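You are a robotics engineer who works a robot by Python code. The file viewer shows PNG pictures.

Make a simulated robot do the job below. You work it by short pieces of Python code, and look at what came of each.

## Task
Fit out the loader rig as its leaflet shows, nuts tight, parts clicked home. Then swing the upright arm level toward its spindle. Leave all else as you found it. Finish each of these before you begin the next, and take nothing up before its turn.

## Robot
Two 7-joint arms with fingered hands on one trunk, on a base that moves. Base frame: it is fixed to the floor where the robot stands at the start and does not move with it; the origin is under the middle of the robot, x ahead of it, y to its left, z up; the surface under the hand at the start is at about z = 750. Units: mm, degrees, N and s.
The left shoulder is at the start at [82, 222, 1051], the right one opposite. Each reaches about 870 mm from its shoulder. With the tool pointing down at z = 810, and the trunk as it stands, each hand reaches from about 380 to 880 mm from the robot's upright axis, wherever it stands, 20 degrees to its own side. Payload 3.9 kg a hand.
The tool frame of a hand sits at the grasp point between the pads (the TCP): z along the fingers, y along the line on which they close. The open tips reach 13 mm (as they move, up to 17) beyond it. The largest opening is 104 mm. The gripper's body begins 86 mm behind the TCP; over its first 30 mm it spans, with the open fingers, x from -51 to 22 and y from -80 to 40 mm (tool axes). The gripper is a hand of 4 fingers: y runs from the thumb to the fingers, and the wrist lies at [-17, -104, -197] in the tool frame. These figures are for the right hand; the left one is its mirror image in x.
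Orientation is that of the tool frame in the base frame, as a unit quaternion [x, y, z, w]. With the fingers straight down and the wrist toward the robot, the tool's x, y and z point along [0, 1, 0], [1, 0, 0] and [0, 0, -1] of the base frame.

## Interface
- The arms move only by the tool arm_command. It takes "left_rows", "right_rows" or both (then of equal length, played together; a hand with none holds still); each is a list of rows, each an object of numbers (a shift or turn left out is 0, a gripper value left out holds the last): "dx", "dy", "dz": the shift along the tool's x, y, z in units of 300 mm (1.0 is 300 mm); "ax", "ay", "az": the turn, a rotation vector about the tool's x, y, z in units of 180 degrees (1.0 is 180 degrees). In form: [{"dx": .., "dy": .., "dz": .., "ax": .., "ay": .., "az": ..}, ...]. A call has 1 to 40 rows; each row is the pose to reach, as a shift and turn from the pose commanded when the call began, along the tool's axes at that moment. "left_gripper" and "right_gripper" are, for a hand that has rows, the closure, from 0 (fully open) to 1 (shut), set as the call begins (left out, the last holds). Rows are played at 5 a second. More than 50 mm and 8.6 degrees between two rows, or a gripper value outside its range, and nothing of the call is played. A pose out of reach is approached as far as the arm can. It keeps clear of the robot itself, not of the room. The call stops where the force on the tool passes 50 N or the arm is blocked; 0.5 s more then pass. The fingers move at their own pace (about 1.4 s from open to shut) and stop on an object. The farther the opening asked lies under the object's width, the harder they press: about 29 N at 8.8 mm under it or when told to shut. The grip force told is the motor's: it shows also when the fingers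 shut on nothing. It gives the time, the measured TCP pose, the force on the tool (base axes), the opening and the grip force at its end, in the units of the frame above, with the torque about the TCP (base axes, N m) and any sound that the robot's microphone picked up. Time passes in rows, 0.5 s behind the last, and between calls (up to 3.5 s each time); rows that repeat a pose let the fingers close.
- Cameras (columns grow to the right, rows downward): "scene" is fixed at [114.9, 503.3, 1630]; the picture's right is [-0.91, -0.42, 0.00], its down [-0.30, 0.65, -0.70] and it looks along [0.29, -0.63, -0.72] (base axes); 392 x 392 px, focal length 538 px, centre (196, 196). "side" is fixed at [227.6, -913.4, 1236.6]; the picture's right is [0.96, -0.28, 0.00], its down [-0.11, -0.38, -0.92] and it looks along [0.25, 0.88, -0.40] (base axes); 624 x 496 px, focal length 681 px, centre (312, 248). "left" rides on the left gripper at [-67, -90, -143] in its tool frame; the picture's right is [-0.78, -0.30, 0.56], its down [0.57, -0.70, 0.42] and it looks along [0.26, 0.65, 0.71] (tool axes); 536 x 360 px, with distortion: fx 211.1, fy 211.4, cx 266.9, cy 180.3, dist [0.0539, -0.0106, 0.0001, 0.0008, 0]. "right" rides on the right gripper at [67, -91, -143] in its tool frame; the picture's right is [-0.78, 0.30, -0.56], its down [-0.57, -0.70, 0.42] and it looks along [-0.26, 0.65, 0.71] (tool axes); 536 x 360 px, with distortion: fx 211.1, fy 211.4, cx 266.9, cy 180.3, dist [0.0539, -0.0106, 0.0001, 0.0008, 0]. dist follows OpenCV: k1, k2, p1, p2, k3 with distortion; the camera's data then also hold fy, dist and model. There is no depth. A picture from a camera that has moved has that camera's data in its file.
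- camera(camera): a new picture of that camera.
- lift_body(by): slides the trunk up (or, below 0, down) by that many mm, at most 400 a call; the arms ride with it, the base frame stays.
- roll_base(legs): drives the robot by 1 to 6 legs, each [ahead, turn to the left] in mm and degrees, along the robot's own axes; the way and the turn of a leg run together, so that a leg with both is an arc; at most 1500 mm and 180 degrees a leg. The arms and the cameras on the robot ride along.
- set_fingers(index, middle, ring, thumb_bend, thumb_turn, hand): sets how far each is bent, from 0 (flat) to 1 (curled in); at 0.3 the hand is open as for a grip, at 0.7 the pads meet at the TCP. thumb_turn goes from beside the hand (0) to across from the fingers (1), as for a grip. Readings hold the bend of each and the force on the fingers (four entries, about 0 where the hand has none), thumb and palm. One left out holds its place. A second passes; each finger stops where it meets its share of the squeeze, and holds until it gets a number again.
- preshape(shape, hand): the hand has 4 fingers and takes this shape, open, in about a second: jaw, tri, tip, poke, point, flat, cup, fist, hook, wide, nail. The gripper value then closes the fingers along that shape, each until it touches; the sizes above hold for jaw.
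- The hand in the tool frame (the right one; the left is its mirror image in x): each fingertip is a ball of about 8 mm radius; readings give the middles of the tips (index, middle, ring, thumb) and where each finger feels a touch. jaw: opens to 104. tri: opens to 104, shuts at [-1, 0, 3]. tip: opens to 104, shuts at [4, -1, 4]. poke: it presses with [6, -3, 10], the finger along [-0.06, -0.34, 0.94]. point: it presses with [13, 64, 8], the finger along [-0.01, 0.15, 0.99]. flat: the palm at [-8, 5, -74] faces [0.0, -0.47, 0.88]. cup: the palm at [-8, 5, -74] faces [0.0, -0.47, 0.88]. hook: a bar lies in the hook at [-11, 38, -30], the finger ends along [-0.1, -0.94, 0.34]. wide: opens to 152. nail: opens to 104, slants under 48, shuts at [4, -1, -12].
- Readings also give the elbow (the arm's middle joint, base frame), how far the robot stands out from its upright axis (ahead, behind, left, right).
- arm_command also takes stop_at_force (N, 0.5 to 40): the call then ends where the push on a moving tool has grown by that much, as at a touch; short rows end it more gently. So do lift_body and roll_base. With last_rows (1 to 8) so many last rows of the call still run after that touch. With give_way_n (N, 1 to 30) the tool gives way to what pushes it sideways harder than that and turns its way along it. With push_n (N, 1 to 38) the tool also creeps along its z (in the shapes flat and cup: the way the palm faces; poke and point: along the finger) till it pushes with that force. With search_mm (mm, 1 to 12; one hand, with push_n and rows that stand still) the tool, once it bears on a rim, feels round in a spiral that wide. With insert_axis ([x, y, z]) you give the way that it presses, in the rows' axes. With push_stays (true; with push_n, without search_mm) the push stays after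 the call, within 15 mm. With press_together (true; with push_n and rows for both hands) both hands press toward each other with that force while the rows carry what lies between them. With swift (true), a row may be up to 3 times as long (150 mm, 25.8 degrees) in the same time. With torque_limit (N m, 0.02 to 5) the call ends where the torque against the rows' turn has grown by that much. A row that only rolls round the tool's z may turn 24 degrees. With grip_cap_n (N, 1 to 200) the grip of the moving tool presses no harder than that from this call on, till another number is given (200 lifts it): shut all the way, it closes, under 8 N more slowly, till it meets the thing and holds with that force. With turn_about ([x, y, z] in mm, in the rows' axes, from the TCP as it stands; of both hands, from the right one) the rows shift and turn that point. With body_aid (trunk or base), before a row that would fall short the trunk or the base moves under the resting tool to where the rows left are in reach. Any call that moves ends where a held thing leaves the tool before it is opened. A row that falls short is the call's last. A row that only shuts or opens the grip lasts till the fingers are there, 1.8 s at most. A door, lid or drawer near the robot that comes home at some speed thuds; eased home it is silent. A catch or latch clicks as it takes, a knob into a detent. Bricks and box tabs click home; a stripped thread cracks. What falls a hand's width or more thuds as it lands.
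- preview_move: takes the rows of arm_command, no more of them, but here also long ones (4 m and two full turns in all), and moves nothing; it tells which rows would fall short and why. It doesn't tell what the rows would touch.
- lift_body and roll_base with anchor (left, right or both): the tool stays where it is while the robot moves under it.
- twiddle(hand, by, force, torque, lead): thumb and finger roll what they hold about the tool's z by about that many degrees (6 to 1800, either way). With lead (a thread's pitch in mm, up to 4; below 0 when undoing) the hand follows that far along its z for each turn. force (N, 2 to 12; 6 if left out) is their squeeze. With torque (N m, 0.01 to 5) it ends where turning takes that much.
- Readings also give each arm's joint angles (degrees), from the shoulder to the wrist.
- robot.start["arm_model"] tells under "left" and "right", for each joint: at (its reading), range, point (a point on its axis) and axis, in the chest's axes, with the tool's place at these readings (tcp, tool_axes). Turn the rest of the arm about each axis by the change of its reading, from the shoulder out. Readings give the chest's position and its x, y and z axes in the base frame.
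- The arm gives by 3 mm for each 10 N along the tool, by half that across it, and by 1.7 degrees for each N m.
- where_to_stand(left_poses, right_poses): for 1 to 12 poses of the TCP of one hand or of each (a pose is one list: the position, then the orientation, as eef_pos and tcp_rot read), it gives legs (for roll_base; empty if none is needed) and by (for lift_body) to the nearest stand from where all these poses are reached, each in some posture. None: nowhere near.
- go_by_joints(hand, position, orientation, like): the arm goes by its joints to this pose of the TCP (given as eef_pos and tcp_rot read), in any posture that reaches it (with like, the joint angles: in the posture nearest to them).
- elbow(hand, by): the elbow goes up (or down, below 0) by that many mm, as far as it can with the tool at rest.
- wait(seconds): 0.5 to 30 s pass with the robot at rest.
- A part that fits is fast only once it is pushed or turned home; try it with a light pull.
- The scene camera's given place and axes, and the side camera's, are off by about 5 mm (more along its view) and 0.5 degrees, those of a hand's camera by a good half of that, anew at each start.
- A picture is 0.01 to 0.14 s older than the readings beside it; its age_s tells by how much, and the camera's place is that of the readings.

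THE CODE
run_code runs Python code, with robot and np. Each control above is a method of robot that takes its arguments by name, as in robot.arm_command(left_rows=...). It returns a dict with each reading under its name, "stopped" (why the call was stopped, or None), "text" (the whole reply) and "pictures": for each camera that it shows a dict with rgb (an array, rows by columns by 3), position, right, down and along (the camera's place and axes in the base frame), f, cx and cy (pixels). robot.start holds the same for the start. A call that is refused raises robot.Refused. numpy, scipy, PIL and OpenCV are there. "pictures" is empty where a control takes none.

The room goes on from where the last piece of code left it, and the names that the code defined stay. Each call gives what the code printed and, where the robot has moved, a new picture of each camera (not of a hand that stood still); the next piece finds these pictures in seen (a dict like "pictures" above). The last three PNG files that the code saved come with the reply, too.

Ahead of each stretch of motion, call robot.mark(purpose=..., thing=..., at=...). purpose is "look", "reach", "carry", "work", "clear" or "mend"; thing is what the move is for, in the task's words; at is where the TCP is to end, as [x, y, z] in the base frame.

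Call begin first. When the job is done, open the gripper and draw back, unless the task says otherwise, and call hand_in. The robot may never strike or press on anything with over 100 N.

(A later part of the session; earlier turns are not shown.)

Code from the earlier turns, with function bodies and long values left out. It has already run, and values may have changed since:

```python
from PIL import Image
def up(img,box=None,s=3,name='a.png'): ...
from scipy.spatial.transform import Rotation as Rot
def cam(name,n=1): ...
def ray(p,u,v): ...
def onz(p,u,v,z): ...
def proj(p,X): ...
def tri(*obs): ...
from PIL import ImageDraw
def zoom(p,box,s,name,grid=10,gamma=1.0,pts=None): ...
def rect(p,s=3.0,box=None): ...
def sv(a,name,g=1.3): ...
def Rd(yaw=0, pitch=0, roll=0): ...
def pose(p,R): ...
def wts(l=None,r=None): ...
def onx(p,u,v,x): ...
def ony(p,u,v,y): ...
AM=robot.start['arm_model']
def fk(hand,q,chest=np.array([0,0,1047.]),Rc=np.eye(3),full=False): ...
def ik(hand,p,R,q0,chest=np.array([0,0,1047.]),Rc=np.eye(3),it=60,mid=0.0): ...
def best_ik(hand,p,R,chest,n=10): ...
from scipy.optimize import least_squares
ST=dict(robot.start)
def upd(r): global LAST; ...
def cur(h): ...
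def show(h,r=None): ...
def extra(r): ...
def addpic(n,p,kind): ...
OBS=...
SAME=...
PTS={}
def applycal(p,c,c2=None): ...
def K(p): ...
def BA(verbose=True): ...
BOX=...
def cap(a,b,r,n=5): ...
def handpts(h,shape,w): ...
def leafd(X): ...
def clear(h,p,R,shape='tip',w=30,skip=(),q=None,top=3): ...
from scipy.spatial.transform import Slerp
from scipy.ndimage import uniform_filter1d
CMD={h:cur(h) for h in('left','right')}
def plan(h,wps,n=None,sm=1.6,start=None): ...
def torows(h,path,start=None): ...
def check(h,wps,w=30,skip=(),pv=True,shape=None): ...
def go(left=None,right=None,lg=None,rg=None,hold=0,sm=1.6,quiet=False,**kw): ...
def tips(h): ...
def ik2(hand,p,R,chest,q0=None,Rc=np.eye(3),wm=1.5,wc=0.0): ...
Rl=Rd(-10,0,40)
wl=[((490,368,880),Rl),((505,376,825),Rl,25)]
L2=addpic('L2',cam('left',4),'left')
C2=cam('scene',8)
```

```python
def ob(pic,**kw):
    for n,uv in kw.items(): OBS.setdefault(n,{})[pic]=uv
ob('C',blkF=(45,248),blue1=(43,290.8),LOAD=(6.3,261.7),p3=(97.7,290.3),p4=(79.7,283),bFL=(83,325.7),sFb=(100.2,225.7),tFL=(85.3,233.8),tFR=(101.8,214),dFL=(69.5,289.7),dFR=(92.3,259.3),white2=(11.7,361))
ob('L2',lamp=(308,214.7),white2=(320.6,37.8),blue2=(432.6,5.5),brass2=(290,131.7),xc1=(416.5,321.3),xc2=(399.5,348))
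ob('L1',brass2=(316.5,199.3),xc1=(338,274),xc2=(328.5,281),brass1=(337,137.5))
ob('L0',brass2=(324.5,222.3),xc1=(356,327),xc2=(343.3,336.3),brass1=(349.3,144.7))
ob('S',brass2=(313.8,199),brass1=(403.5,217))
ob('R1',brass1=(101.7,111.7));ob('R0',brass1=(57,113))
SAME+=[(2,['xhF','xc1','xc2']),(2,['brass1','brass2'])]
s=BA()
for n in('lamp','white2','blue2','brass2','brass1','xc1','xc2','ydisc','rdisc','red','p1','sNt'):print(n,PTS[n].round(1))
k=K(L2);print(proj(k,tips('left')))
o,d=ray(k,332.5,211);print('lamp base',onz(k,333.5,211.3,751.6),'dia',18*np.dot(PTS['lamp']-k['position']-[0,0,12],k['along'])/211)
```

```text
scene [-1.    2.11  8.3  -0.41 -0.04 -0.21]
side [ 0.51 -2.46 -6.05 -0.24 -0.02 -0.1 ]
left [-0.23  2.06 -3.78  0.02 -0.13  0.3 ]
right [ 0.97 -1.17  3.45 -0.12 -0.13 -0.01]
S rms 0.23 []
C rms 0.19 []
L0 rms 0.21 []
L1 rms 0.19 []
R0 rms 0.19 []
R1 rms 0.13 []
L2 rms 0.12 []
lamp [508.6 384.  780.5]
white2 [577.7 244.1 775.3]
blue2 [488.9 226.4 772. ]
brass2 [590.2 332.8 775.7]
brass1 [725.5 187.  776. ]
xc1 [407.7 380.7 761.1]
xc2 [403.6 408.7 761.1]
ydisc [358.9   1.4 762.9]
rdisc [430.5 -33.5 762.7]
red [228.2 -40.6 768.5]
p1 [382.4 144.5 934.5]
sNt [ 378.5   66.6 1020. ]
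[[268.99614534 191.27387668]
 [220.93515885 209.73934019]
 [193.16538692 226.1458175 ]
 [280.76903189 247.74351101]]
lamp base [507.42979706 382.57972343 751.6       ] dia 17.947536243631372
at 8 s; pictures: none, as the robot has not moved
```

```python
TZ=750.6
def pinchframe(h,w):
    s=-1 if h=='left' else 1
    a=np.array([s*(7+w*0.045),w/2+7,4.4]);b=np.array([s*0.2,-w/2-9,2.9])
    y=(a-b)/np.linalg.norm(a-b);z=np.array([0,0,1.])-y*y[2];z/=np.linalg.norm(z)
    return (a+b)/2,Rot.from_matrix(np.array([np.cross(y,z),y,z]).T)
def tcp_for(h,X,Rp,w):
    c,F=pinchframe(h,w);R=Rp*F.inv();return np.array(X,float)-R.apply(c),R
for yaw,rol in[(-10,38),(-20,40),(0,40),(-10,45),(10,40)]:
    p,R=tcp_for('left',[358.9,1.4,779.5],Rd(yaw,0,rol),16);q,e,m=ik2('left',p,R,ST['chest position']);print(yaw,rol,q.round(),round(e,1),m.round(),clear('left',p,R,'tip',30,('plate',),q))
p,R=tcp_for('left',[508.6,384,767],Rd(-10,0,40),16);print(p,clear('left',p,R,'tip',38),R.apply([-67,-91,-143])+p)
```

```text
-10 38 [  96.   15. -115.  112.   53. -103.  115.] 0.1 12.0 [(6.9, 'brN', [38, 20, -30]), (17.7, 'table', [0, -23, 2]), (23.7, 'arm', [38, 31, -38])]
-20 40 [  60.   23.  -96.  110.    7. -115.   79.] 0.0 0.0 [(9.0, 'brN', [38, 8, -22]), (17.6, 'table', [0, -23, 2]), (27.4, 'ped', [-10, 31, -19])]
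0 40 [ 103.    8. -117.  105.   69. -100.  120.] 0.1 15.0 [(8.1, 'brN', [38, 31, -38]), (17.6, 'table', [0, -23, 2]), (20.8, 'ped', [-12, 35, -30])]
-10 45 [ 100.    9. -118.  108.   59. -104.  114.] 0.0 11.0 [(13.6, 'brN', [38, 20, -30]), (17.5, 'table', [0, -23, 2]), (23.8, 'ped', [-10, 31, -19])]
10 40 [ 108.    3. -119.   99.   84.  -97.  123.] 0.0 18.0 [(4.8, 'brN', [38, 31, -38]), (17.6, 'table', [0, -23, 2]), (18.5, 'ped', [-13, 38, -42])]
[508.63850903 384.78790356 772.42050044] [(4.4, 'table', [0, -27, 2]), (77.6, 'side', [17, -104, -197]), (96.1, 'plate', [-67, -91, -143])] [403.13007967 245.40387929 823.98662413]
at 8 s; pictures: none, as the robot has not moved
```

```python
RPl=Rd(-5,0,42)
p,R=tcp_for('left',[508.5,383.8,768],RPl,16)
go(left=[(p+[0,0,25],R,25),(p,R,12)],hold=1)
L3=addpic('L3',cam('left',3),'left')
lampP=np.array([508.6,384,0])
zoom(L3,(200,140,360,300),6,'a.png',10,0.7,pts=proj(K(L3),[lampP+[0,0,780.5],lampP+[0,0,750.6],lampP+[0,0,768],*tips('left')[[0,3]]]))
print(tips('left').round(1))
```

```text
left p [507.9 385.3 773.5] z [ 0.107  0.661 -0.743] y [0.981 0.05  0.186] F [0.3, -1.2, -0.2] M [0.0, 0.05, 0.02] w 37.7 gf 0.0 stopped None
   err [-0.6  0.9  0.1] [-0.03  0.01 -0.27] q [21.9, 55.1, -47.2, 98.5, -9.0, -73.7, 50.6]
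  > left joints allow a turn about the tool's z of: [230.0, -140.0]
[[535.3 383.2 769.4]
 [498.5 363.4 813.7]
 [489.9 371.7 831.4]
 [480.5 385.4 766. ]]
at 9 s; pictures: scene, left, side, a.png
```

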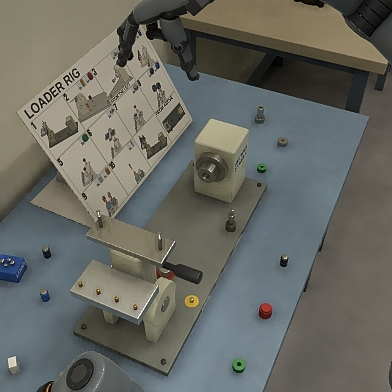

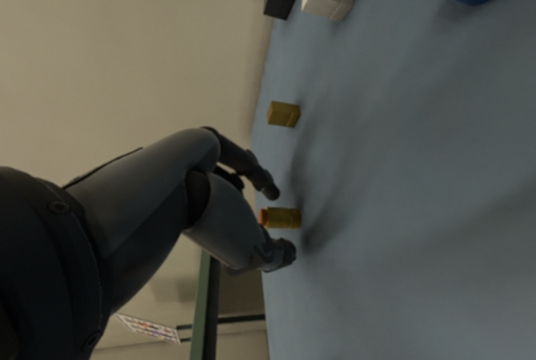

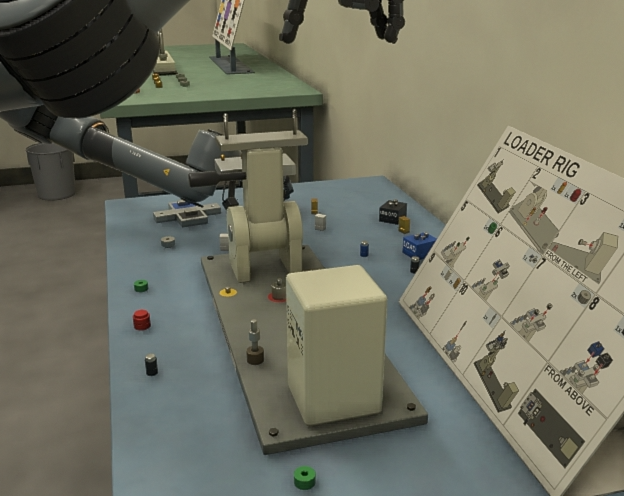

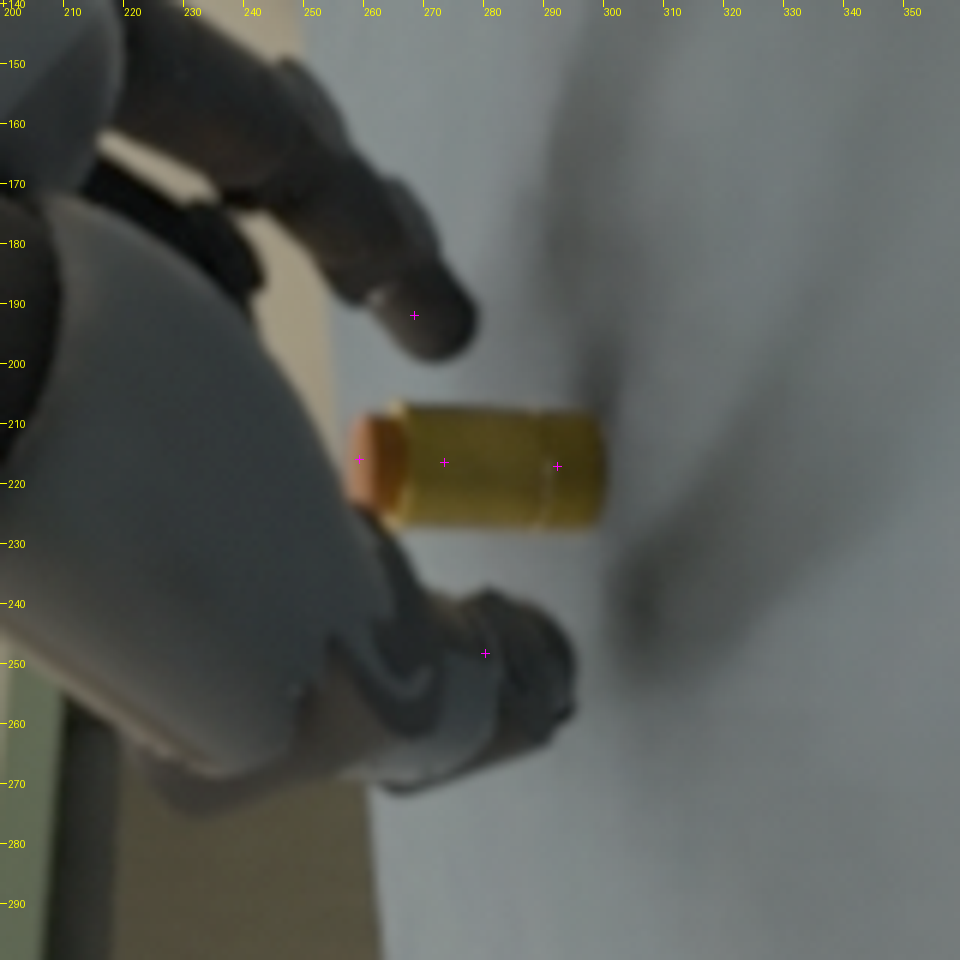

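```python
def grip(h,g,cap=None,n=1,**kw):
    a={h+'_rows':torows(h,[CMD[h]]*n),h+'_gripper':g}
    if cap is not None:a['grip_cap_n']=cap
    r=upd(robot.arm_command(**a,**kw));show(h);print('   tips',ST[h+'_fingertips'],'ff',ST[h+'_finger forces']);extra(r);return r
grip('left',1.0,15)
L4=cam('left',3);L4['kind']='left'
zoom(L4,(200,140,360,300),6,'a.png',10,0.7,pts=proj(K(L4),[*tips('left')[[0,3]]]))
print(tips('left').round(1))
ob('L2',lampb=(336.8,211));ob('L3',lampb=(297,218),lamp=(259.5,216.5))
SAME+=[(0,['lamp','lampb']),(1,['lamp','lampb'])]
s=BA();print(PTS['lamp'],PTS['lampb'],PTS['ydisc'])
```

```text
left p [507.9 385.6 773.6] z [ 0.105  0.66  -0.744] y [0.981 0.051 0.185] F [0.3, -0.3, 0.4] M [0.0, -0.02, -0.04] w 12.2 gf 15.0 stopped None
   tips [[-7.7, 11.9, 4.0], [10.8, -3.0, -51.3], [30.2, -7.0, -59.9], [1.6, -14.3, 1.7]] ff [13.6, 0.1, 0.0, 0.0, 13.0, 0.0]
  > left joints allow a turn about the tool's z of: [230.0, -140.0]
[[521.2 383.1 767.9]
 [497.8 359.7 818.1]
 [489.9 368.3 836.3]
 [493.8 387.2 770.7]]
scene [-0.73  2.02  8.15 -0.41 -0.04 -0.22]
side [ 0.47 -2.48 -6.2  -0.24 -0.03 -0.1 ]
left [-0.19  2.09 -4.05  0.01 -0.13  0.3 ]
right [ 0.97 -1.06  3.27 -0.12 -0.14 -0.02]
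S rms 0.23 []
C rms 0.19 []
L0 rms 0.21 []
L1 rms 0.19 []
R0 rms 0.19 []
R1 rms 0.13 []
L2 rms 0.11 []
L3 rms 0.07 []
[508.27774135 384.03766609 780.4795417 ] [508.19118278 384.04595456 746.26858481] [358.59905179   1.36979655 762.94193552]
at 11 s; pictures: scene, left, side, a.png
```

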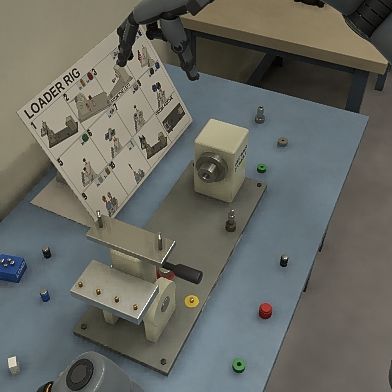

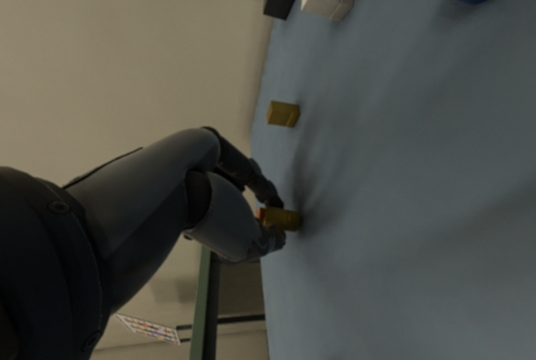

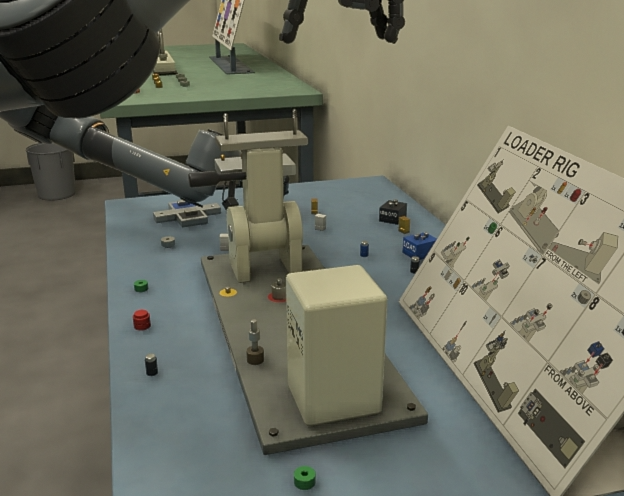

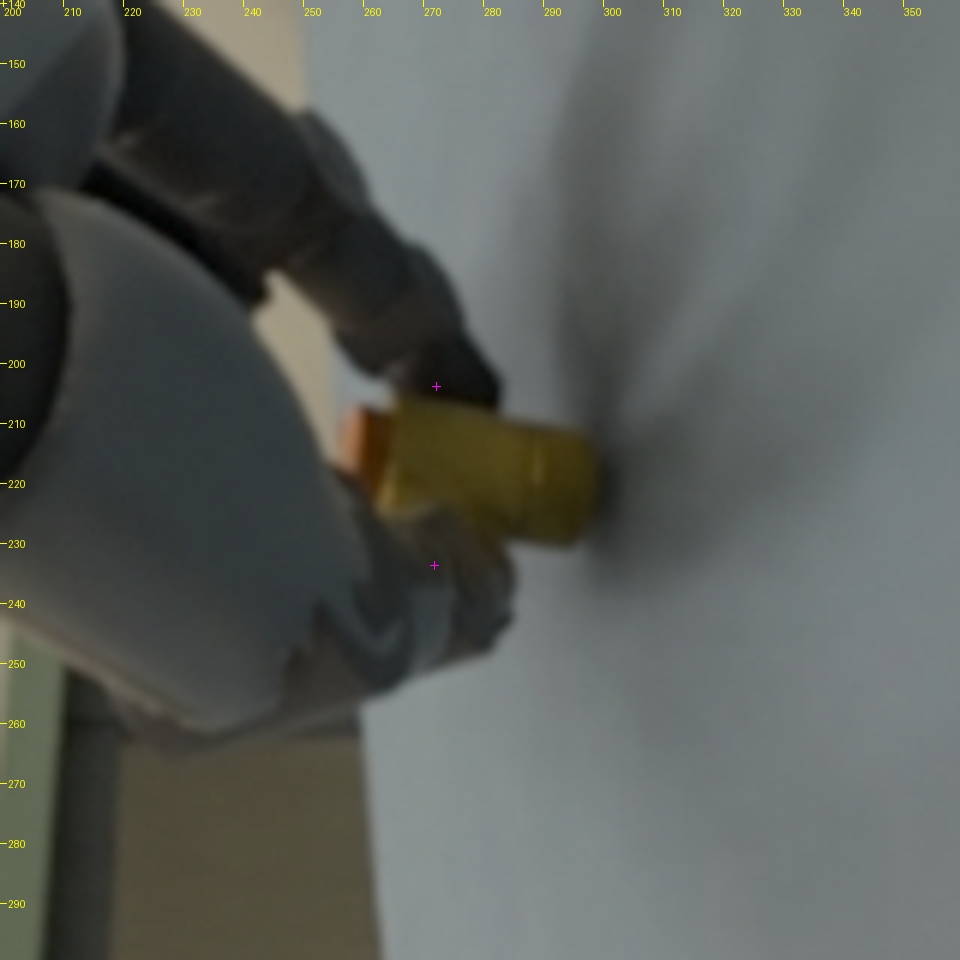

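```python
TZ=746.5
BOX['table']=((185,-700,700),(800,480,TZ));BOX['handle']=((317,40,916),(400,64,940))
HELD={}
def sethold(h,base,axis):
    p,R=cur(h);HELD[h]=dict(b=R.inv().apply(np.array(base,float)-p),a=R.inv().apply(np.array(axis,float)/np.linalg.norm(axis)))
def align(a,b):
    a=np.array(a,float)/np.linalg.norm(a);b=np.array(b,float)/np.linalg.norm(b);v=np.cross(a,b);s=np.linalg.norm(v)
    return Rot.identity() if s<1e-9 else Rot.from_rotvec(v/s*np.arctan2(s,a@b))
def place(h,X,Rnom,axis=(0,0,1)):
    R=align(Rnom.apply(HELD[h]['a']),axis)*Rnom
    return np.array(X,float)-R.apply(HELD[h]['b']),R
t=tips('left');pl=t[0]-t[3];pl/=np.linalg.norm(pl);ax=np.array([0,0,1.])-pl*pl[2];ax/=np.linalg.norm(ax)
mid=np.array([507.5,384.5,769.3]);base=mid-ax*22.5
sethold('left',base,ax);print(ax,HELD)
zoom(L4,(230,180,330,260),8,'a.png',10,0.7,pts=proj(K(L4),[base,base+ax*34,base+ax*28,base+ax*8]))
YS=np.array([358.6,1.4,762.9])
p,R=place('left',YS+[0,0,22],CMD['left'][1]);print(p,R.as_matrix().round(2))
Rm=Rot.from_euler('z',-10,degrees=True)*R
wl=[((506,383,810),CMD['left'][1],25),((440,340,835),R),((295,200,835),Rm),((290,40,830),Rm),(p+[-25,-12,8],R,30),(p,R,15)]
check('left',wl,w=16)
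p2,R2=place('left',YS,R);print(clear('left',p2,R2,'tip',16,('plate',)))
```

```text
[ 0.10104844 -0.01514581  0.99476621] {'left': {'b': array([-17.28249535,  -7.58663311,  19.06370292]), 'a': array([ 0.61153864,  0.28197022, -0.73926537])}}
[358.56130348   2.56521208 811.7012537 ] [[-0.23  0.96  0.18]
 [ 0.76  0.06  0.65]
 [ 0.61  0.28 -0.74]]
left 18 rows; q end [  6. -11. -54.  89. -68. -99.  39.] err 0.0 min margin 10 [(11.2, 'brN', 17, [38, 31, -38]), (11.5, 'handle', 12, [38, 29, -50]), (19.9, 'table', 0, [0, -16, 2]), (27.5, 'side', 6, [0, 12, -95])]
every row is in reach
left fingertips at the last pose, as now bent (base frame): [[372.0, 0.0, 808.0], [344.0, -22.0, 856.0], [334.0, -13.0, 873.0], [345.0, 5.0, 808.0]]
[(10.9, 'brN', [38, 31, -38]), (27.2, 'table', [0, -16, 2]), (28.7, 'arm', [38, 31, -38])]
at 11 s; pictures: scene, side, a.png
```

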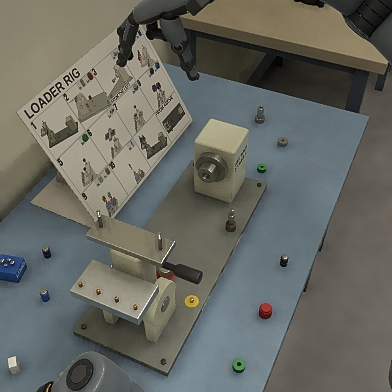

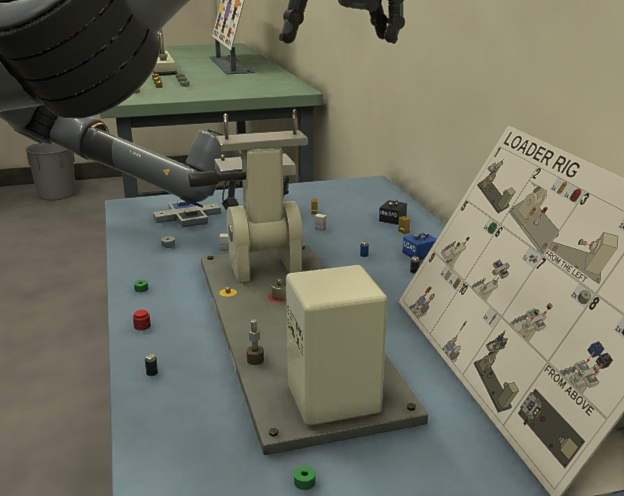

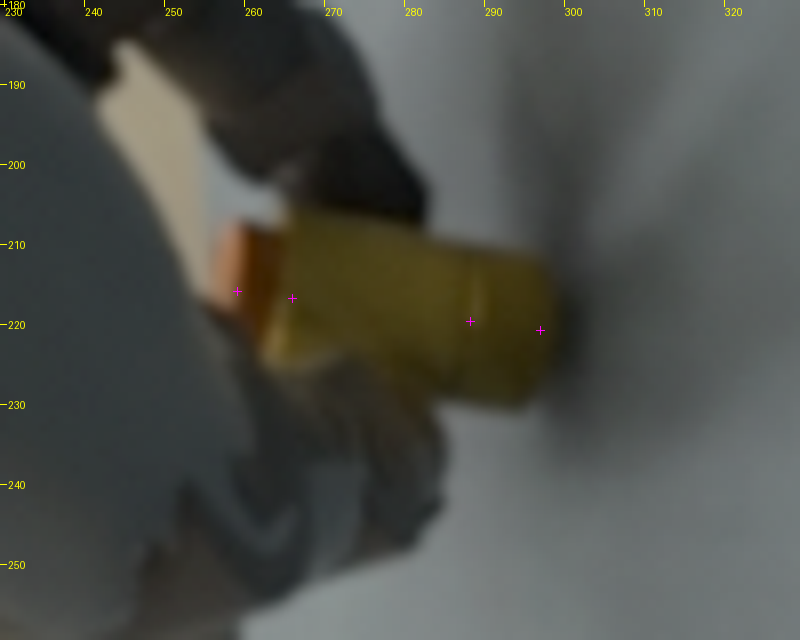

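```python
wl=[((506,383,810),CMD['left'][1],25),((440,340,830),R),((285,200,825),Rm),((275,30,820),Rm),(p+[-28,-16,4],R,30),(p,R,15)]
check('left',wl,w=16,pv=False)
robot.mark(purpose='carry',thing='yellow lamp to the yellow stud',at=[float(a) for a in p2])
go(left=wl,hold=1)
print(ST['left_elbow'],ST['left_fingertips'])
def held(h):
    p,R=cur(h);return p+R.apply(HELD[h]['b']),R.apply(HELD[h]['a'])
def views(h,X,pts,names=('side','scene'),half=28,n=4,s=7,name='a.png',gam=0.75):
    ims=[];out={}
    for nm in names:
        pc=cam(nm,n);pc['kind']=nm;out[nm]=pc;k=K(pc);u,v=proj(k,X)
        hf=half if nm in('side','scene') else int(half*1.6);ss=s*half/hf
        ims.append(zoom(pc,(int(u-hf),int(v-hf),int(u+hf),int(v+hf)),ss,None,10,gam,proj(k,pts) if pts is not None else None))
    W=sum(i.width for i in ims);im=Image.new('RGB',(W,max(i.height for i in ims)));x=0
    for i in ims:im.paste(i,(x,0));x+=i.width
    im.save(name);return out
b,a=held('left')
V=views('left',YS+[0,0,25],[b,b+34*a,YS,YS+[0,0,8]],('side','scene','left'),s=9)
```

```text
left 19 rows; q end [  6. -11. -54.  89. -68. -99.  39.] err 0.0 min margin 10 [(11.2, 'brN', 18, [38, 31, -38]), (19.7, 'table', 0, [0, -16, 2]), (28.7, 'arm', 18, [38, 31, -38]), (29.4, 'handle', 12, [38, 26, -62])]
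left p [358.2   3.4 813. ] z [ 0.181  0.647 -0.741] y [0.958 0.054 0.282] F [0.3, 0.0, 0.2] M [-0.06, -0.01, -0.02] w 12.1 gf 14.5 stopped None
   err [-0.4  0.8  1.3] [-0.11  0.01 -0.22] q [20.2, -0.9, -63.2, 92.1, -49.7, -111.2, 45.7]
  > left joints allow a turn about the tool's z of: [90.0, -10.0]
[82.6, 183.8, 848.6] [[-7.7, 11.9, 4.0], [10.6, -2.3, -57.1], [30.4, -3.7, -65.1], [-0.2, -15.2, 3.2]]
at 15 s; pictures: scene, left, side, a.png
```

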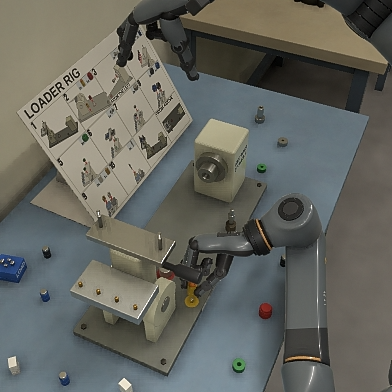

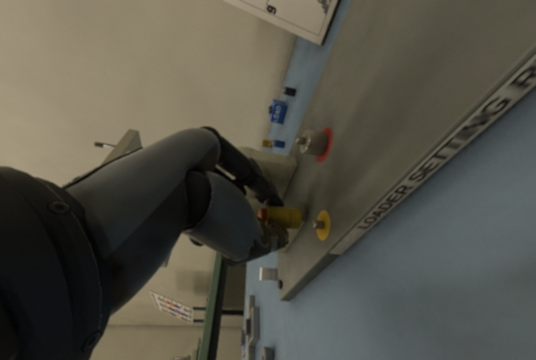

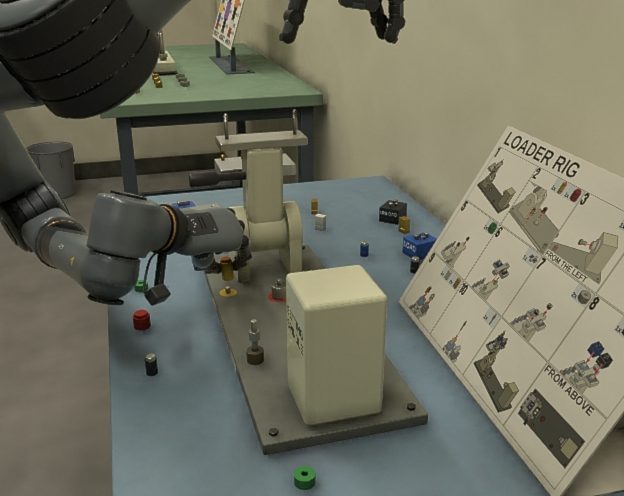

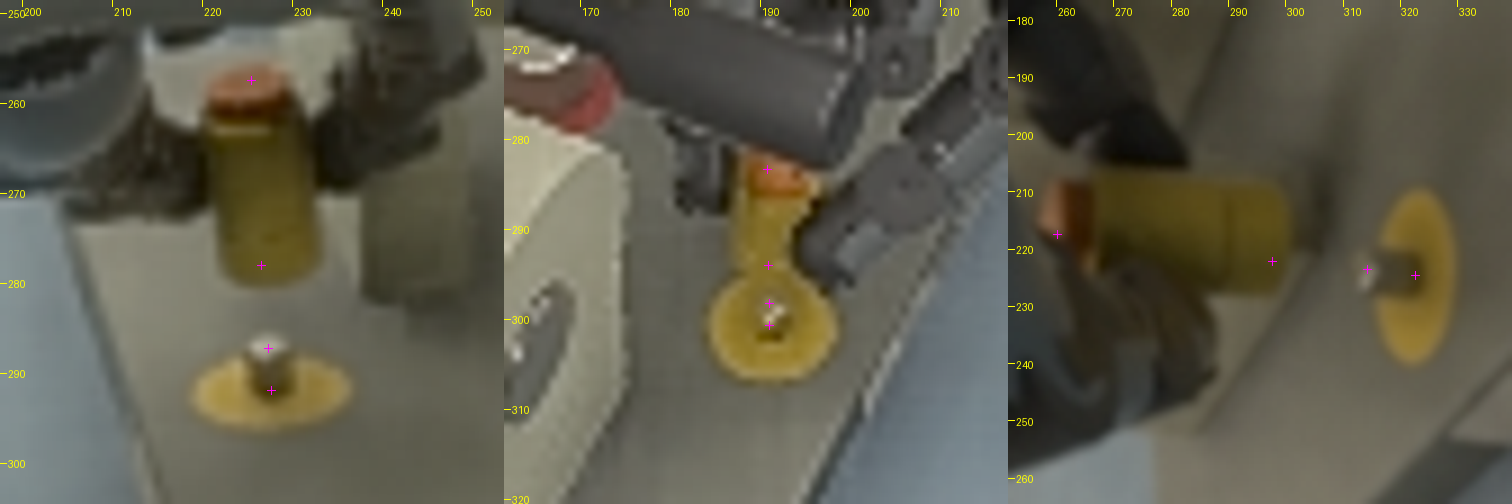

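```python
addpic('L5',V['left'],'left');ob('L5',ydisc=(322.7,224.8))
s=BA(False);YS=PTS['ydisc'].copy();print(YS)
k={n:K(V[n]) for n in V}
B,e1=tri((k['side'],227.3,278.2),(k['left'],297.4,218.2));T_,e2=tri((k['side'],224.8,257.2),(k['left'],259.7,215.3),(k['scene'],191.3,283))
print(B,e1,T_,e2,T_-B);t=tips('left');print(t[[0,3]].round(1),t[[0,3]].mean(0))
def circ(c,a,r,n=24):
    a=np.array(a,float);a/=np.linalg.norm(a);e=np.cross(a,[1,0.1,0]);e/=np.linalg.norm(e);f=np.cross(a,e);th=np.linspace(0,2*np.pi,n,endpoint=False)
    return np.array(c)+r*(np.outer(np.cos(th),e)+np.outer(np.sin(th),f))
def overlay(V,X,curves,half=24,s=10,name='a.png',gam=0.75):
    ims=[]
    for nm,pc in V.items():
        k=K(pc);u,v=proj(k,X);hf=half if pc['kind'] in('side','scene') else int(half*1.6);ss=s*half/hf;box=(int(u-hf),int(v-hf),int(u+hf),int(v+hf))
        im=zoom(pc,box,ss,None,10,gam);d=ImageDraw.Draw(im)
        for c in curves:
            for u,v in np.atleast_2d(proj(k,c)):
                x=(u-box[0]+.5)*ss;y=(v-box[1]+.5)*ss;d.ellipse([x-1,y-1,x+1,y+1],fill=(255,0,255))
        ims.append(im)
    W=sum(i.width for i in ims);im=Image.new('RGB',(W,max(i.height for i in ims)));x=0
    for i in ims:im.paste(i,(x,0));x+=i.width
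    im.save(name)
a=(T_-B)/np.linalg.norm(T_-B)
overlay(V,YS+[0,0,25],[circ(B,a,8),circ(B+28*a,a,8),circ(T_,a,6),circ(YS,[0,0,1],13)],s=11)
```

```text
[358.58494549   1.38816301 762.83922934]
[358.5  -3.5 788.5] [0.0, 0.0] [358.    0.9 820.9] [0.9, 1.3, 0.7] [-0.5  4.4 32.4]
[[372.    0.8 808.7]
 [344.3   4.5 806.2]] [358.14973546   2.6368901  807.45922959]
at 15 s; pictures: a.png
```

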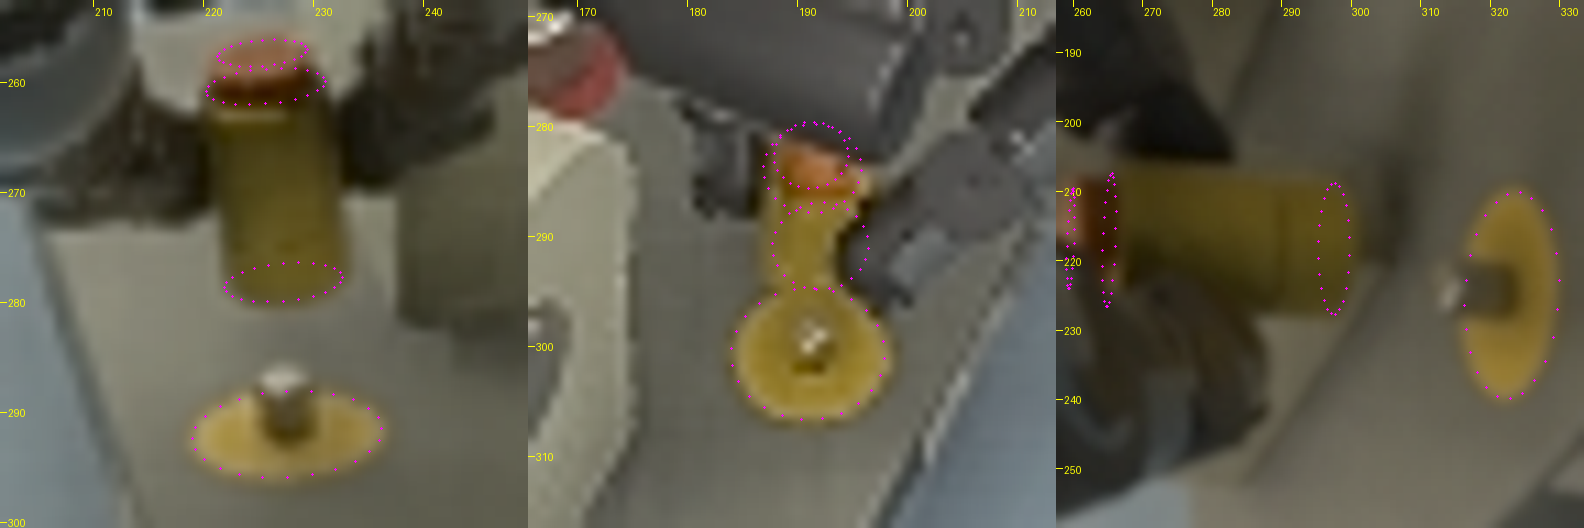

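```python
from scipy.ndimage import map_coordinates
def edge(pc,uv,nrm,rng=1.6):
    nrm=np.array(nrm,float)/np.linalg.norm(nrm);tg=np.array([-nrm[1],nrm[0]]);s=np.arange(-rng-1,rng+1.01,0.1);pr=0
    for o in(-1,0,1):
        xy=np.array(uv)+o*tg+s[:,None]*nrm
        pr=pr+np.stack([map_coordinates(pc['f32'][...,c],[xy[:,1],xy[:,0]],order=3) for c in range(3)],1)
    g=np.linalg.norm(pr[10:]-pr[:-10],axis=1);i=g.argmax();return np.array(uv)+nrm*s[5+i]
def fitcyl(b0,a0,r,sil=(),rim=(),pts=(),prior=(3,6),fitr=0.3,extra=None):
    # sil: (pic,uv); rim: (pic,uv,h,rad); pts: (pic,uv,h)
    a0=np.array(a0,float)/np.linalg.norm(a0);e=np.cross(a0,[1,0.13,0.07]);e/=np.linalg.norm(e);f=np.cross(a0,e)
    sr=[ray(K(p),*uv) for p,uv in sil];sc=[np.linalg.norm(o-b0)/p['f'] for (o,d),(p,uv) in zip(sr,sil)]
    def un(x):
        a=a0+np.radians(x[3])*e+np.radians(x[4])*f;return b0+x[:3],a/np.linalg.norm(a),x[5]
    def F(x):
        b,a,dr=un(x);res=[]
        for (o,d),s in zip(sr,sc):
            n=np.cross(d,a);n/=np.linalg.norm(n);res.append((abs((b-o)@n)-r-dr)/s/0.25)
        for p,uv,h,rad in rim:
            c=proj(K(p),circ(b+h*a,a,rad+dr,360));i=np.linalg.norm(c-uv,axis=1).argmin();t=c[(i+1)%360]-c[i-1];t/=np.linalg.norm(t);res.append(float(t[0]*(uv[1]-c[i][1])-t[1]*(uv[0]-c[i][0]))/0.3)
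        for p,uv,h in pts: res+=list((proj(K(p),b+h*a)-uv)/0.4)
        if extra: res+=list(extra(b,a))
        return np.r_[res,x[:3]/prior[0],x[3:5]/prior[1],x[5]/fitr]
    s=least_squares(F,np.zeros(6),loss='soft_l1',f_scale=1.5,diff_step=None,x_scale=1.0)
    b,a,dr=un(s.x);sd=np.sqrt(np.diag(np.linalg.inv(s.jac.T@s.jac)))
    print('base',b.round(1),'axis',a.round(3),'r',round(r+dr,2),'sd',sd.round(1),'res',s.fun[:-6].round(1));return b,a
vs,vc,vl=V['side'],V['scene'],V['left']
sil=[(vs,edge(vs,uv,(1,0))) for uv in[(221.3,273.5),(221.8,277),(232.8,272),(233.2,277)]]+[(vl,edge(vl,uv,(0,1))) for uv in[(285,207.5),(297,208.5),(297,228.3),(290,228)]]+[(vc,edge(vc,uv,(1,0))) for uv in[(186.7,286),(186.4,292.5)]]
print([np.round(u,1).tolist() for p_,u in sil])
rim=[(vs,edge(vs,(227.5,280.5),(0,1)),0,8),(vl,edge(vl,(301,218.5),(1,0)),0,8)]
b,a=fitcyl(np.array([358.5,0,787.]),[0,0,1],8,sil,rim,[(vs,(224.8,257.2),34),(vl,(259.7,215.3),34)])
overlay(V,YS+[0,0,25],[circ(b,a,8),circ(b+28*a,a,8),circ(b+34*a,a,6),circ(YS,[0,0,1],13)],s=11)
```

```text
[[221.5, 273.5], [221.6, 277.0], [232.9, 272.0], [233.4, 277.0], [285.0, 208.0], [297.0, 209.4], [297.0, 228.3], [290.0, 228.2], [187.1, 286.0], [187.0, 292.5]]
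base [359.2  -1.6 787.7] axis [-0.045  0.004  0.999] r 8.24 sd [0.3 0.4 0.3 1.6 1.3 0.1] res [-0.   1.1  1.5  1.5  0.1 -0.7 -1.   0.7  0.  -0.9  0.1 -0.3  1.5  0.8 -0.9  0.4]
at 15 s; pictures: a.png
```

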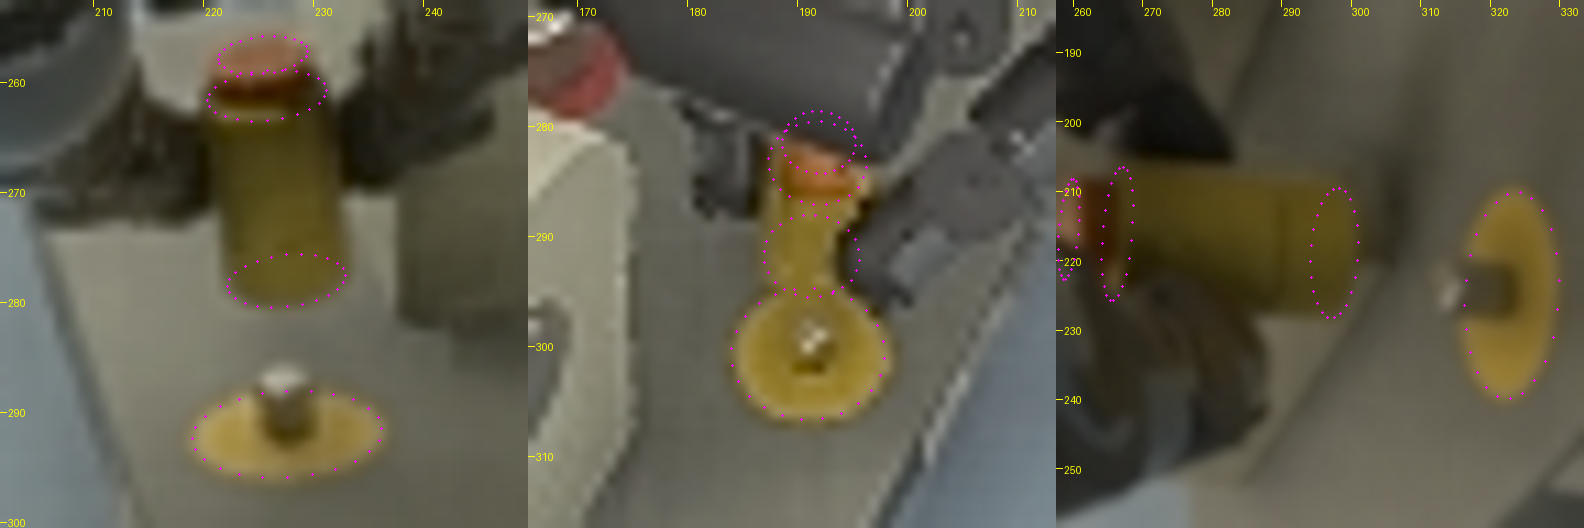

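```python
sethold('left',b+[0,0.4,0],a+[0,0.015,0])
CMD['left']=cur('left') if False else CMD['left']
pm,Rm_=cur('left');dP=CMD['left'][0]-pm;print(dP)
p,R=place('left',YS,Rm_);p=p+dP
robot.mark(purpose='work',thing='press the yellow lamp onto its stud',at=[float(x) for x in p])
go(left=[(p+[0,0,12],R,8),(p+[0,0,-2],R,2.5)],stop_at_force=5,sm=1.0)
b,a=held('left');print(b,a,b-YS,ST['left_fingertips'])
V=views('left',YS+[0,0,18],[b,b+34*a,YS,YS+[0,0,8]],('side','scene','left'),s=9)
```

```text
[ 0.21678209 -0.50087275 -0.77924778]
left p [359.5   4.6 787.6] z [ 0.147  0.663 -0.734] y [0.97  0.048 0.238] F [0.6, 0.1, 2.3] M [-0.05, -0.02, -0.01] w 12.2 gf 15.2 stopped stopped in row 9 (left hand): the force on the tool changed by as much as was asked; the commanded pose now lies on the row's line, as far along as the tool got
   err [ 0.6 -0.4  2.1] [ 0.16  0.06 -0.01] q [19.2, -1.1, -63.0, 89.0, -48.3, -109.6, 46.3]
  > left joints allow a turn about the tool's z of: [210.0, -10.0]
  > heard: snap
  > stopped in row 9 (left hand): the force on the tool changed by as much as was asked; the commanded pose now lies on the row's line, as far along as the tool got
[359.35949482   0.58933618 762.19179053] [ 0.00098166 -0.00274262  0.99999576] [ 0.77454933 -0.79882683 -0.6474388 ] [[-7.7, 11.9, 4.0], [10.6, -2.3, -57.1], [30.4, -3.7, -65.1], [-0.5, -13.1, 2.3]]
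at 18 s; pictures: scene, left, side, a.png
```

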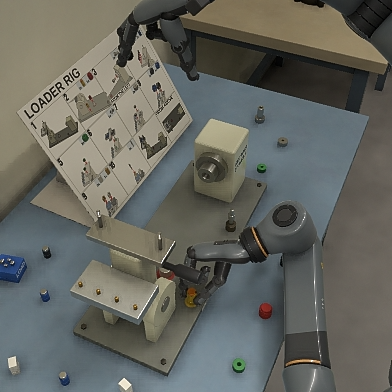

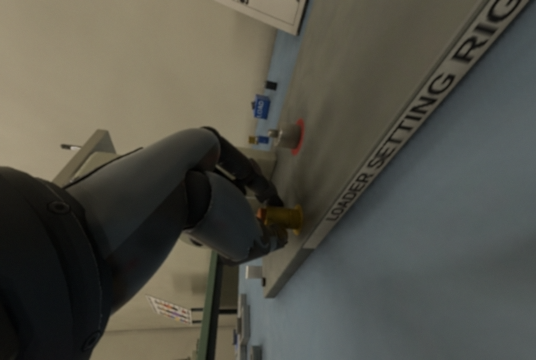

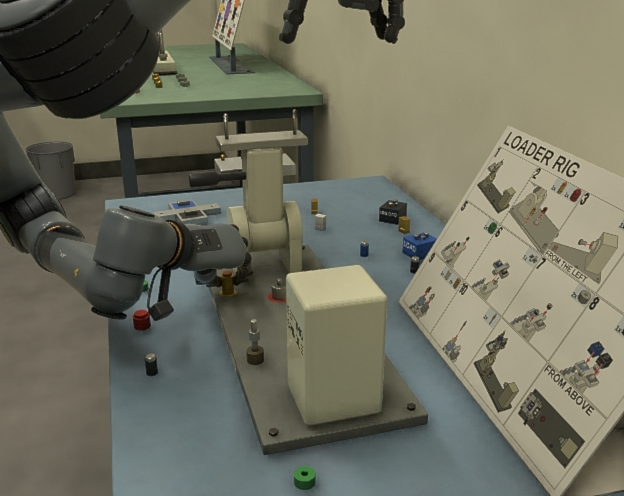

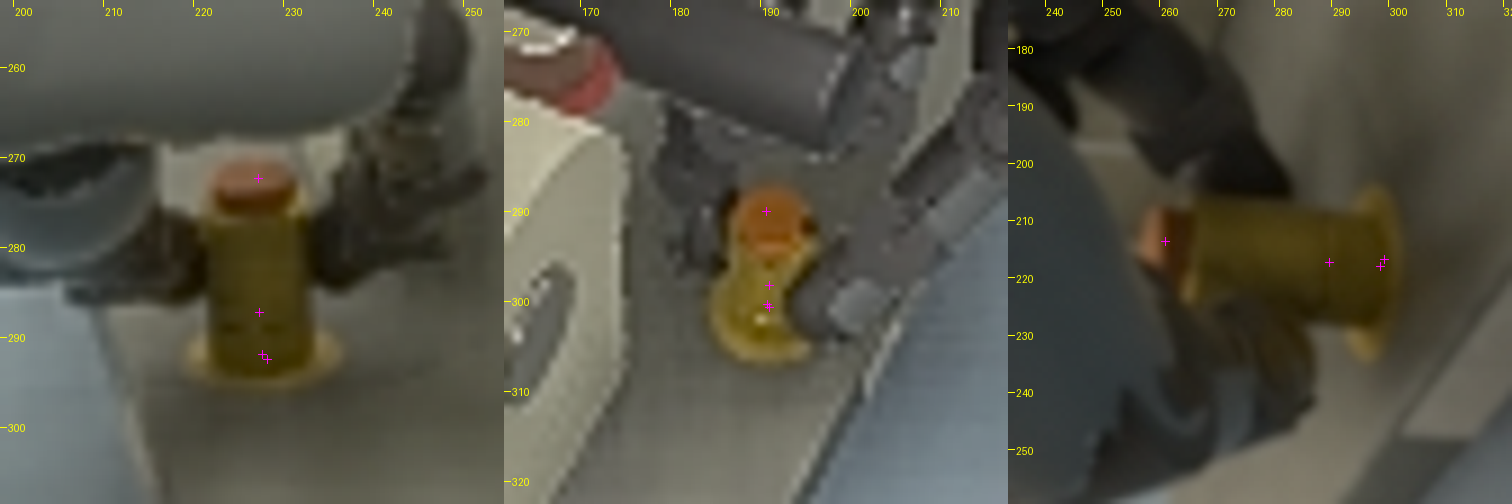

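```python
def pull(h,d=(0,0,1),mm=2.0,f=4):
    p,R=CMD[h];d=np.array(d,float)
    r=go(**{h:[(p+d*mm,R,1.0)]},stop_at_force=f,sm=0.5,hold=2,quiet=True);show(h);return r
robot.mark(purpose='work',thing='light pull on the yellow lamp',at=[float(x) for x in CMD['left'][0]+[0,0,2]])
pull('left',mm=2.5,f=5)
V=views('left',YS+[0,0,18],None,('side','left'),s=9)
```

```text
> left joints allow a turn about the tool's z of: [210.0, -10.0]
left p [359.7   5.5 788.9] z [ 0.146  0.661 -0.736] y [0.971 0.048 0.235] F [2.1, 1.0, -4.1] M [0.05, 0.03, -0.03] w 12.1 gf 14.7 stopped None
at 19 s; pictures: scene, side, a.png
```

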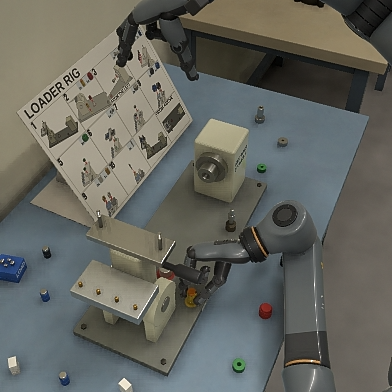

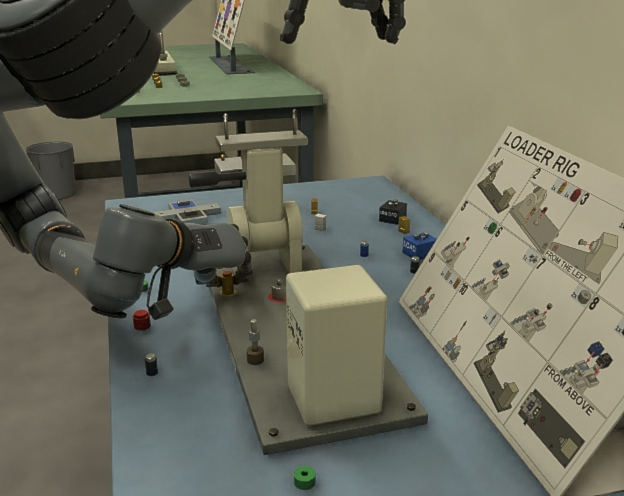

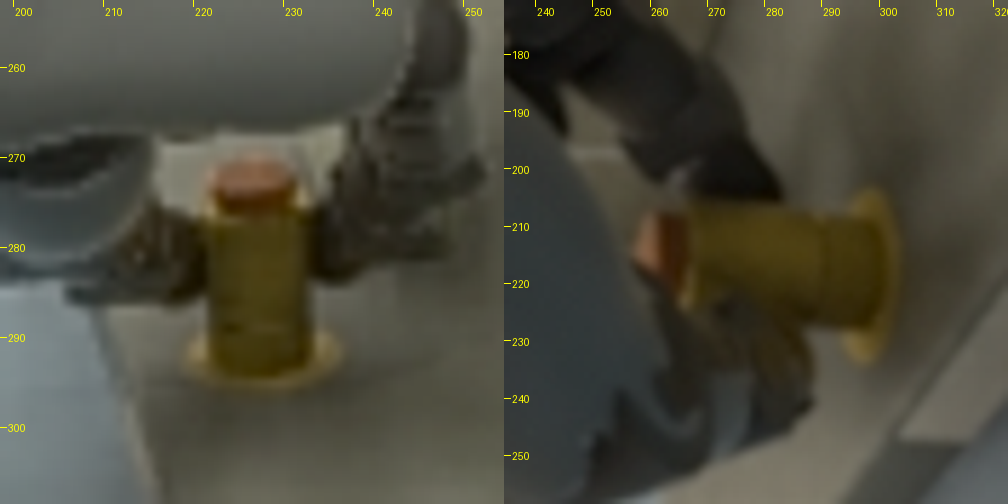

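```python
BOX['lamp']=((350,-7,760),(367,10,797))
robot.mark(purpose='clear',thing='yellow lamp',at=[290,210,930])
grip('left',0.68)
p,R=CMD['left']
wl=[(p+[-8,-14,26],R,18),((290,-10,850),R,35),((262,80,880),Rd(-25,0,25)),((290,210,930),Rd(-25,0,0))]
check('left',wl,w=32,skip=('lamp',))
RED=np.array([228.2,-40.8,TZ])
wr=[((330,-120,1060),Rd(35)),((235,-50,880),Rd(60)),(RED+[0,0,62],Rd(60),25)]
check('right',wr,w=42)
```

```text
left p [358.3   4.2 787.8] z [ 0.145  0.663 -0.734] y [0.971 0.049 0.236] F [-0.1, 0.5, 0.1] M [-0.02, 0.0, -0.02] w 32.9 gf 0.1 stopped None
   tips [[-8.9, 23.9, 4.5], [11.3, -5.2, -46.2], [30.4, -6.7, -55.1], [0.1, -25.5, 3.0]] ff [0.1, 0.0, 0.0, 0.0, 0.0, 0.1]
  > left joints allow a turn about the tool's z of: [210.0, -10.0]
left 14 rows; q end [   7.  -23.   -4.  144.  -15. -115.  -32.] err 37.2 min margin 0 [(3.1, 'handle', 6, [38, 31, -38]), (11.4, 'brN', 0, [38, 20, -30]), (12.9, 'plate', 0, [0, -24, 2]), (27.3, 'ped', 0, [-10, 31, -19])]
left hand would fall short: row 4, 5, 10, 11, 12, 13, 14 (row 4: the arm would meet the robot's body; short by 20.0 mm and 0.0 degrees; another posture of the arm reaches the last pose; with body_aid the robot looks for a place from which the rows are in reach)
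left fingertips at the last pose, as now bent (base frame): [[306.0, 192.0, 925.0], [289.0, 222.0, 976.0], [294.0, 241.0, 985.0], [265.0, 221.0, 927.0]]
right 14 rows; q end [  61.   74.  -78.  137. -123.   41. -153.] err 0.0 min margin 4 [(49.0, 'table', 13, [7, 29, 4]), (68.3, 'handle', 9, [-12, 41, -42]), (81.3, 'lamp', 13, [-38, 31, -38]), (99.4, 'top', 8, [-12, 41, -42])]
right hand would fall short: row 9, 10, 11, 12, 13, 14 (row 9: the arm would meet the other arm; short by 46.0 mm and 5.0 degrees; the last pose is in reach with the trunk moved by -200.0 mm; with body_aid the robot looks for a place from which the rows are in reach)
right fingertips at the last pose, as now bent (base frame): [[247.0, 17.0, 806.0], [268.0, 6.0, 805.0], [251.0, -61.0, 863.0], [198.0, -92.0, 808.0]]
at 22 s; pictures: scene, left, side
```

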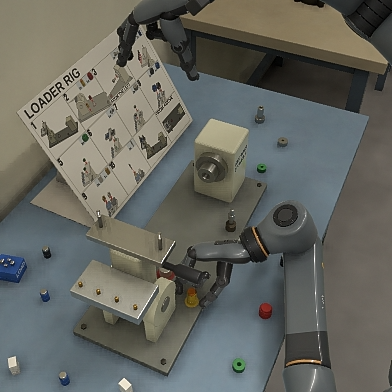

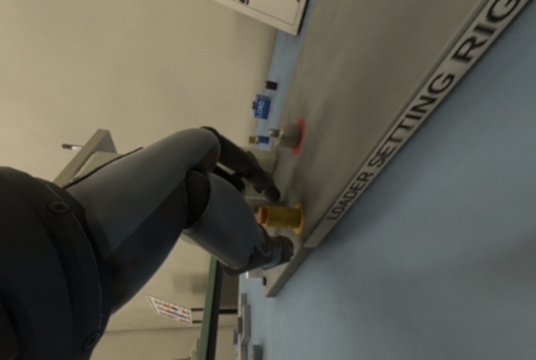

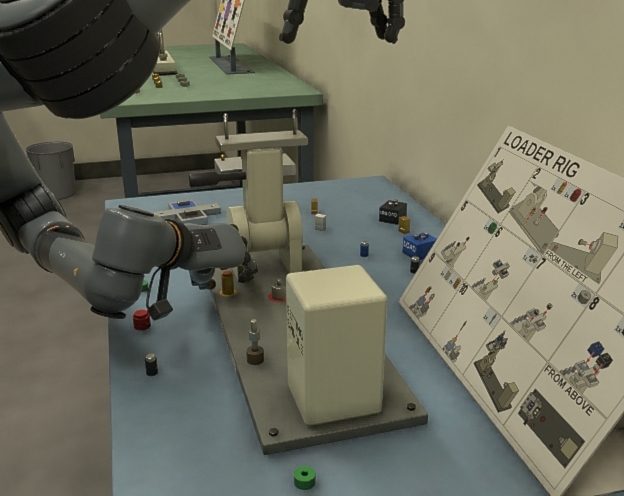

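```python
p,R=CMD['left']
Rm=Rot.from_euler('z',-10,degrees=True)*R
optA=[(p+[-8,-14,26],R,18),((290,-5,820),Rm,35),((278,60,822),Rm),((290,200,840),Rd(-20,0,30)),((340,270,930),Rd(-25,0,0))]
optB=[(p+[-6,-14,28],R,18),((345,-50,880),Rd(-15,0,25),35),((335,-60,1000),Rd(-25,0,5)),((330,-20,1070),Rd(-30,0,-10)),((330,130,1080),Rd(-30,0,-25))]
for o in(optA,optB):check('left',o,w=32,skip=('lamp',))
```

```text
left 14 rows; q end [   6.   21.   11.  143.   40. -111.   -2.] err 0.0 min margin 0 [(11.5, 'brN', 0, [38, 20, -30]), (13.2, 'plate', 0, [0, -24, 2]), (21.7, 'handle', 5, [38, 26, -62]), (27.4, 'ped', 0, [-10, 31, -19])]
left hand would fall short: row 10, 11, 12, 13, 14 (row 10: the arm would meet the robot's body; short by 34.0 mm and 7.0 degrees; another posture of the arm reaches the last pose; with body_aid the robot looks for a place from which the rows are in reach)
left fingertips at the last pose, as now bent (base frame): [[356.0, 252.0, 925.0], [339.0, 282.0, 976.0], [344.0, 301.0, 985.0], [315.0, 281.0, 927.0]]
left 16 rows; q end [ 29.  58.   6. 138.  93. -90.  44.] err 0.0 min margin 0 [(11.2, 'brN', 0, [38, 20, -30]), (13.2, 'plate', 0, [0, -24, 2]), (27.1, 'ped', 0, [-10, 31, -19]), (42.6, 'arm', 2, [38, 31, -38])]
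left hand would fall short: row 8, 9, 10, 11, 12, 13, 14, 15, 16 (row 8: the arm would meet the robot's body; short by 22.0 mm and 4.0 degrees; another posture of the arm reaches the last pose; with body_aid the robot looks for a place from which the rows are in reach)
left fingertips at the last pose, as now bent (base frame): [[344.0, 110.0, 1079.0], [339.0, 158.0, 1117.0], [347.0, 178.0, 1117.0], [306.0, 142.0, 1077.0]]
at 22 s; pictures: scene, side
```

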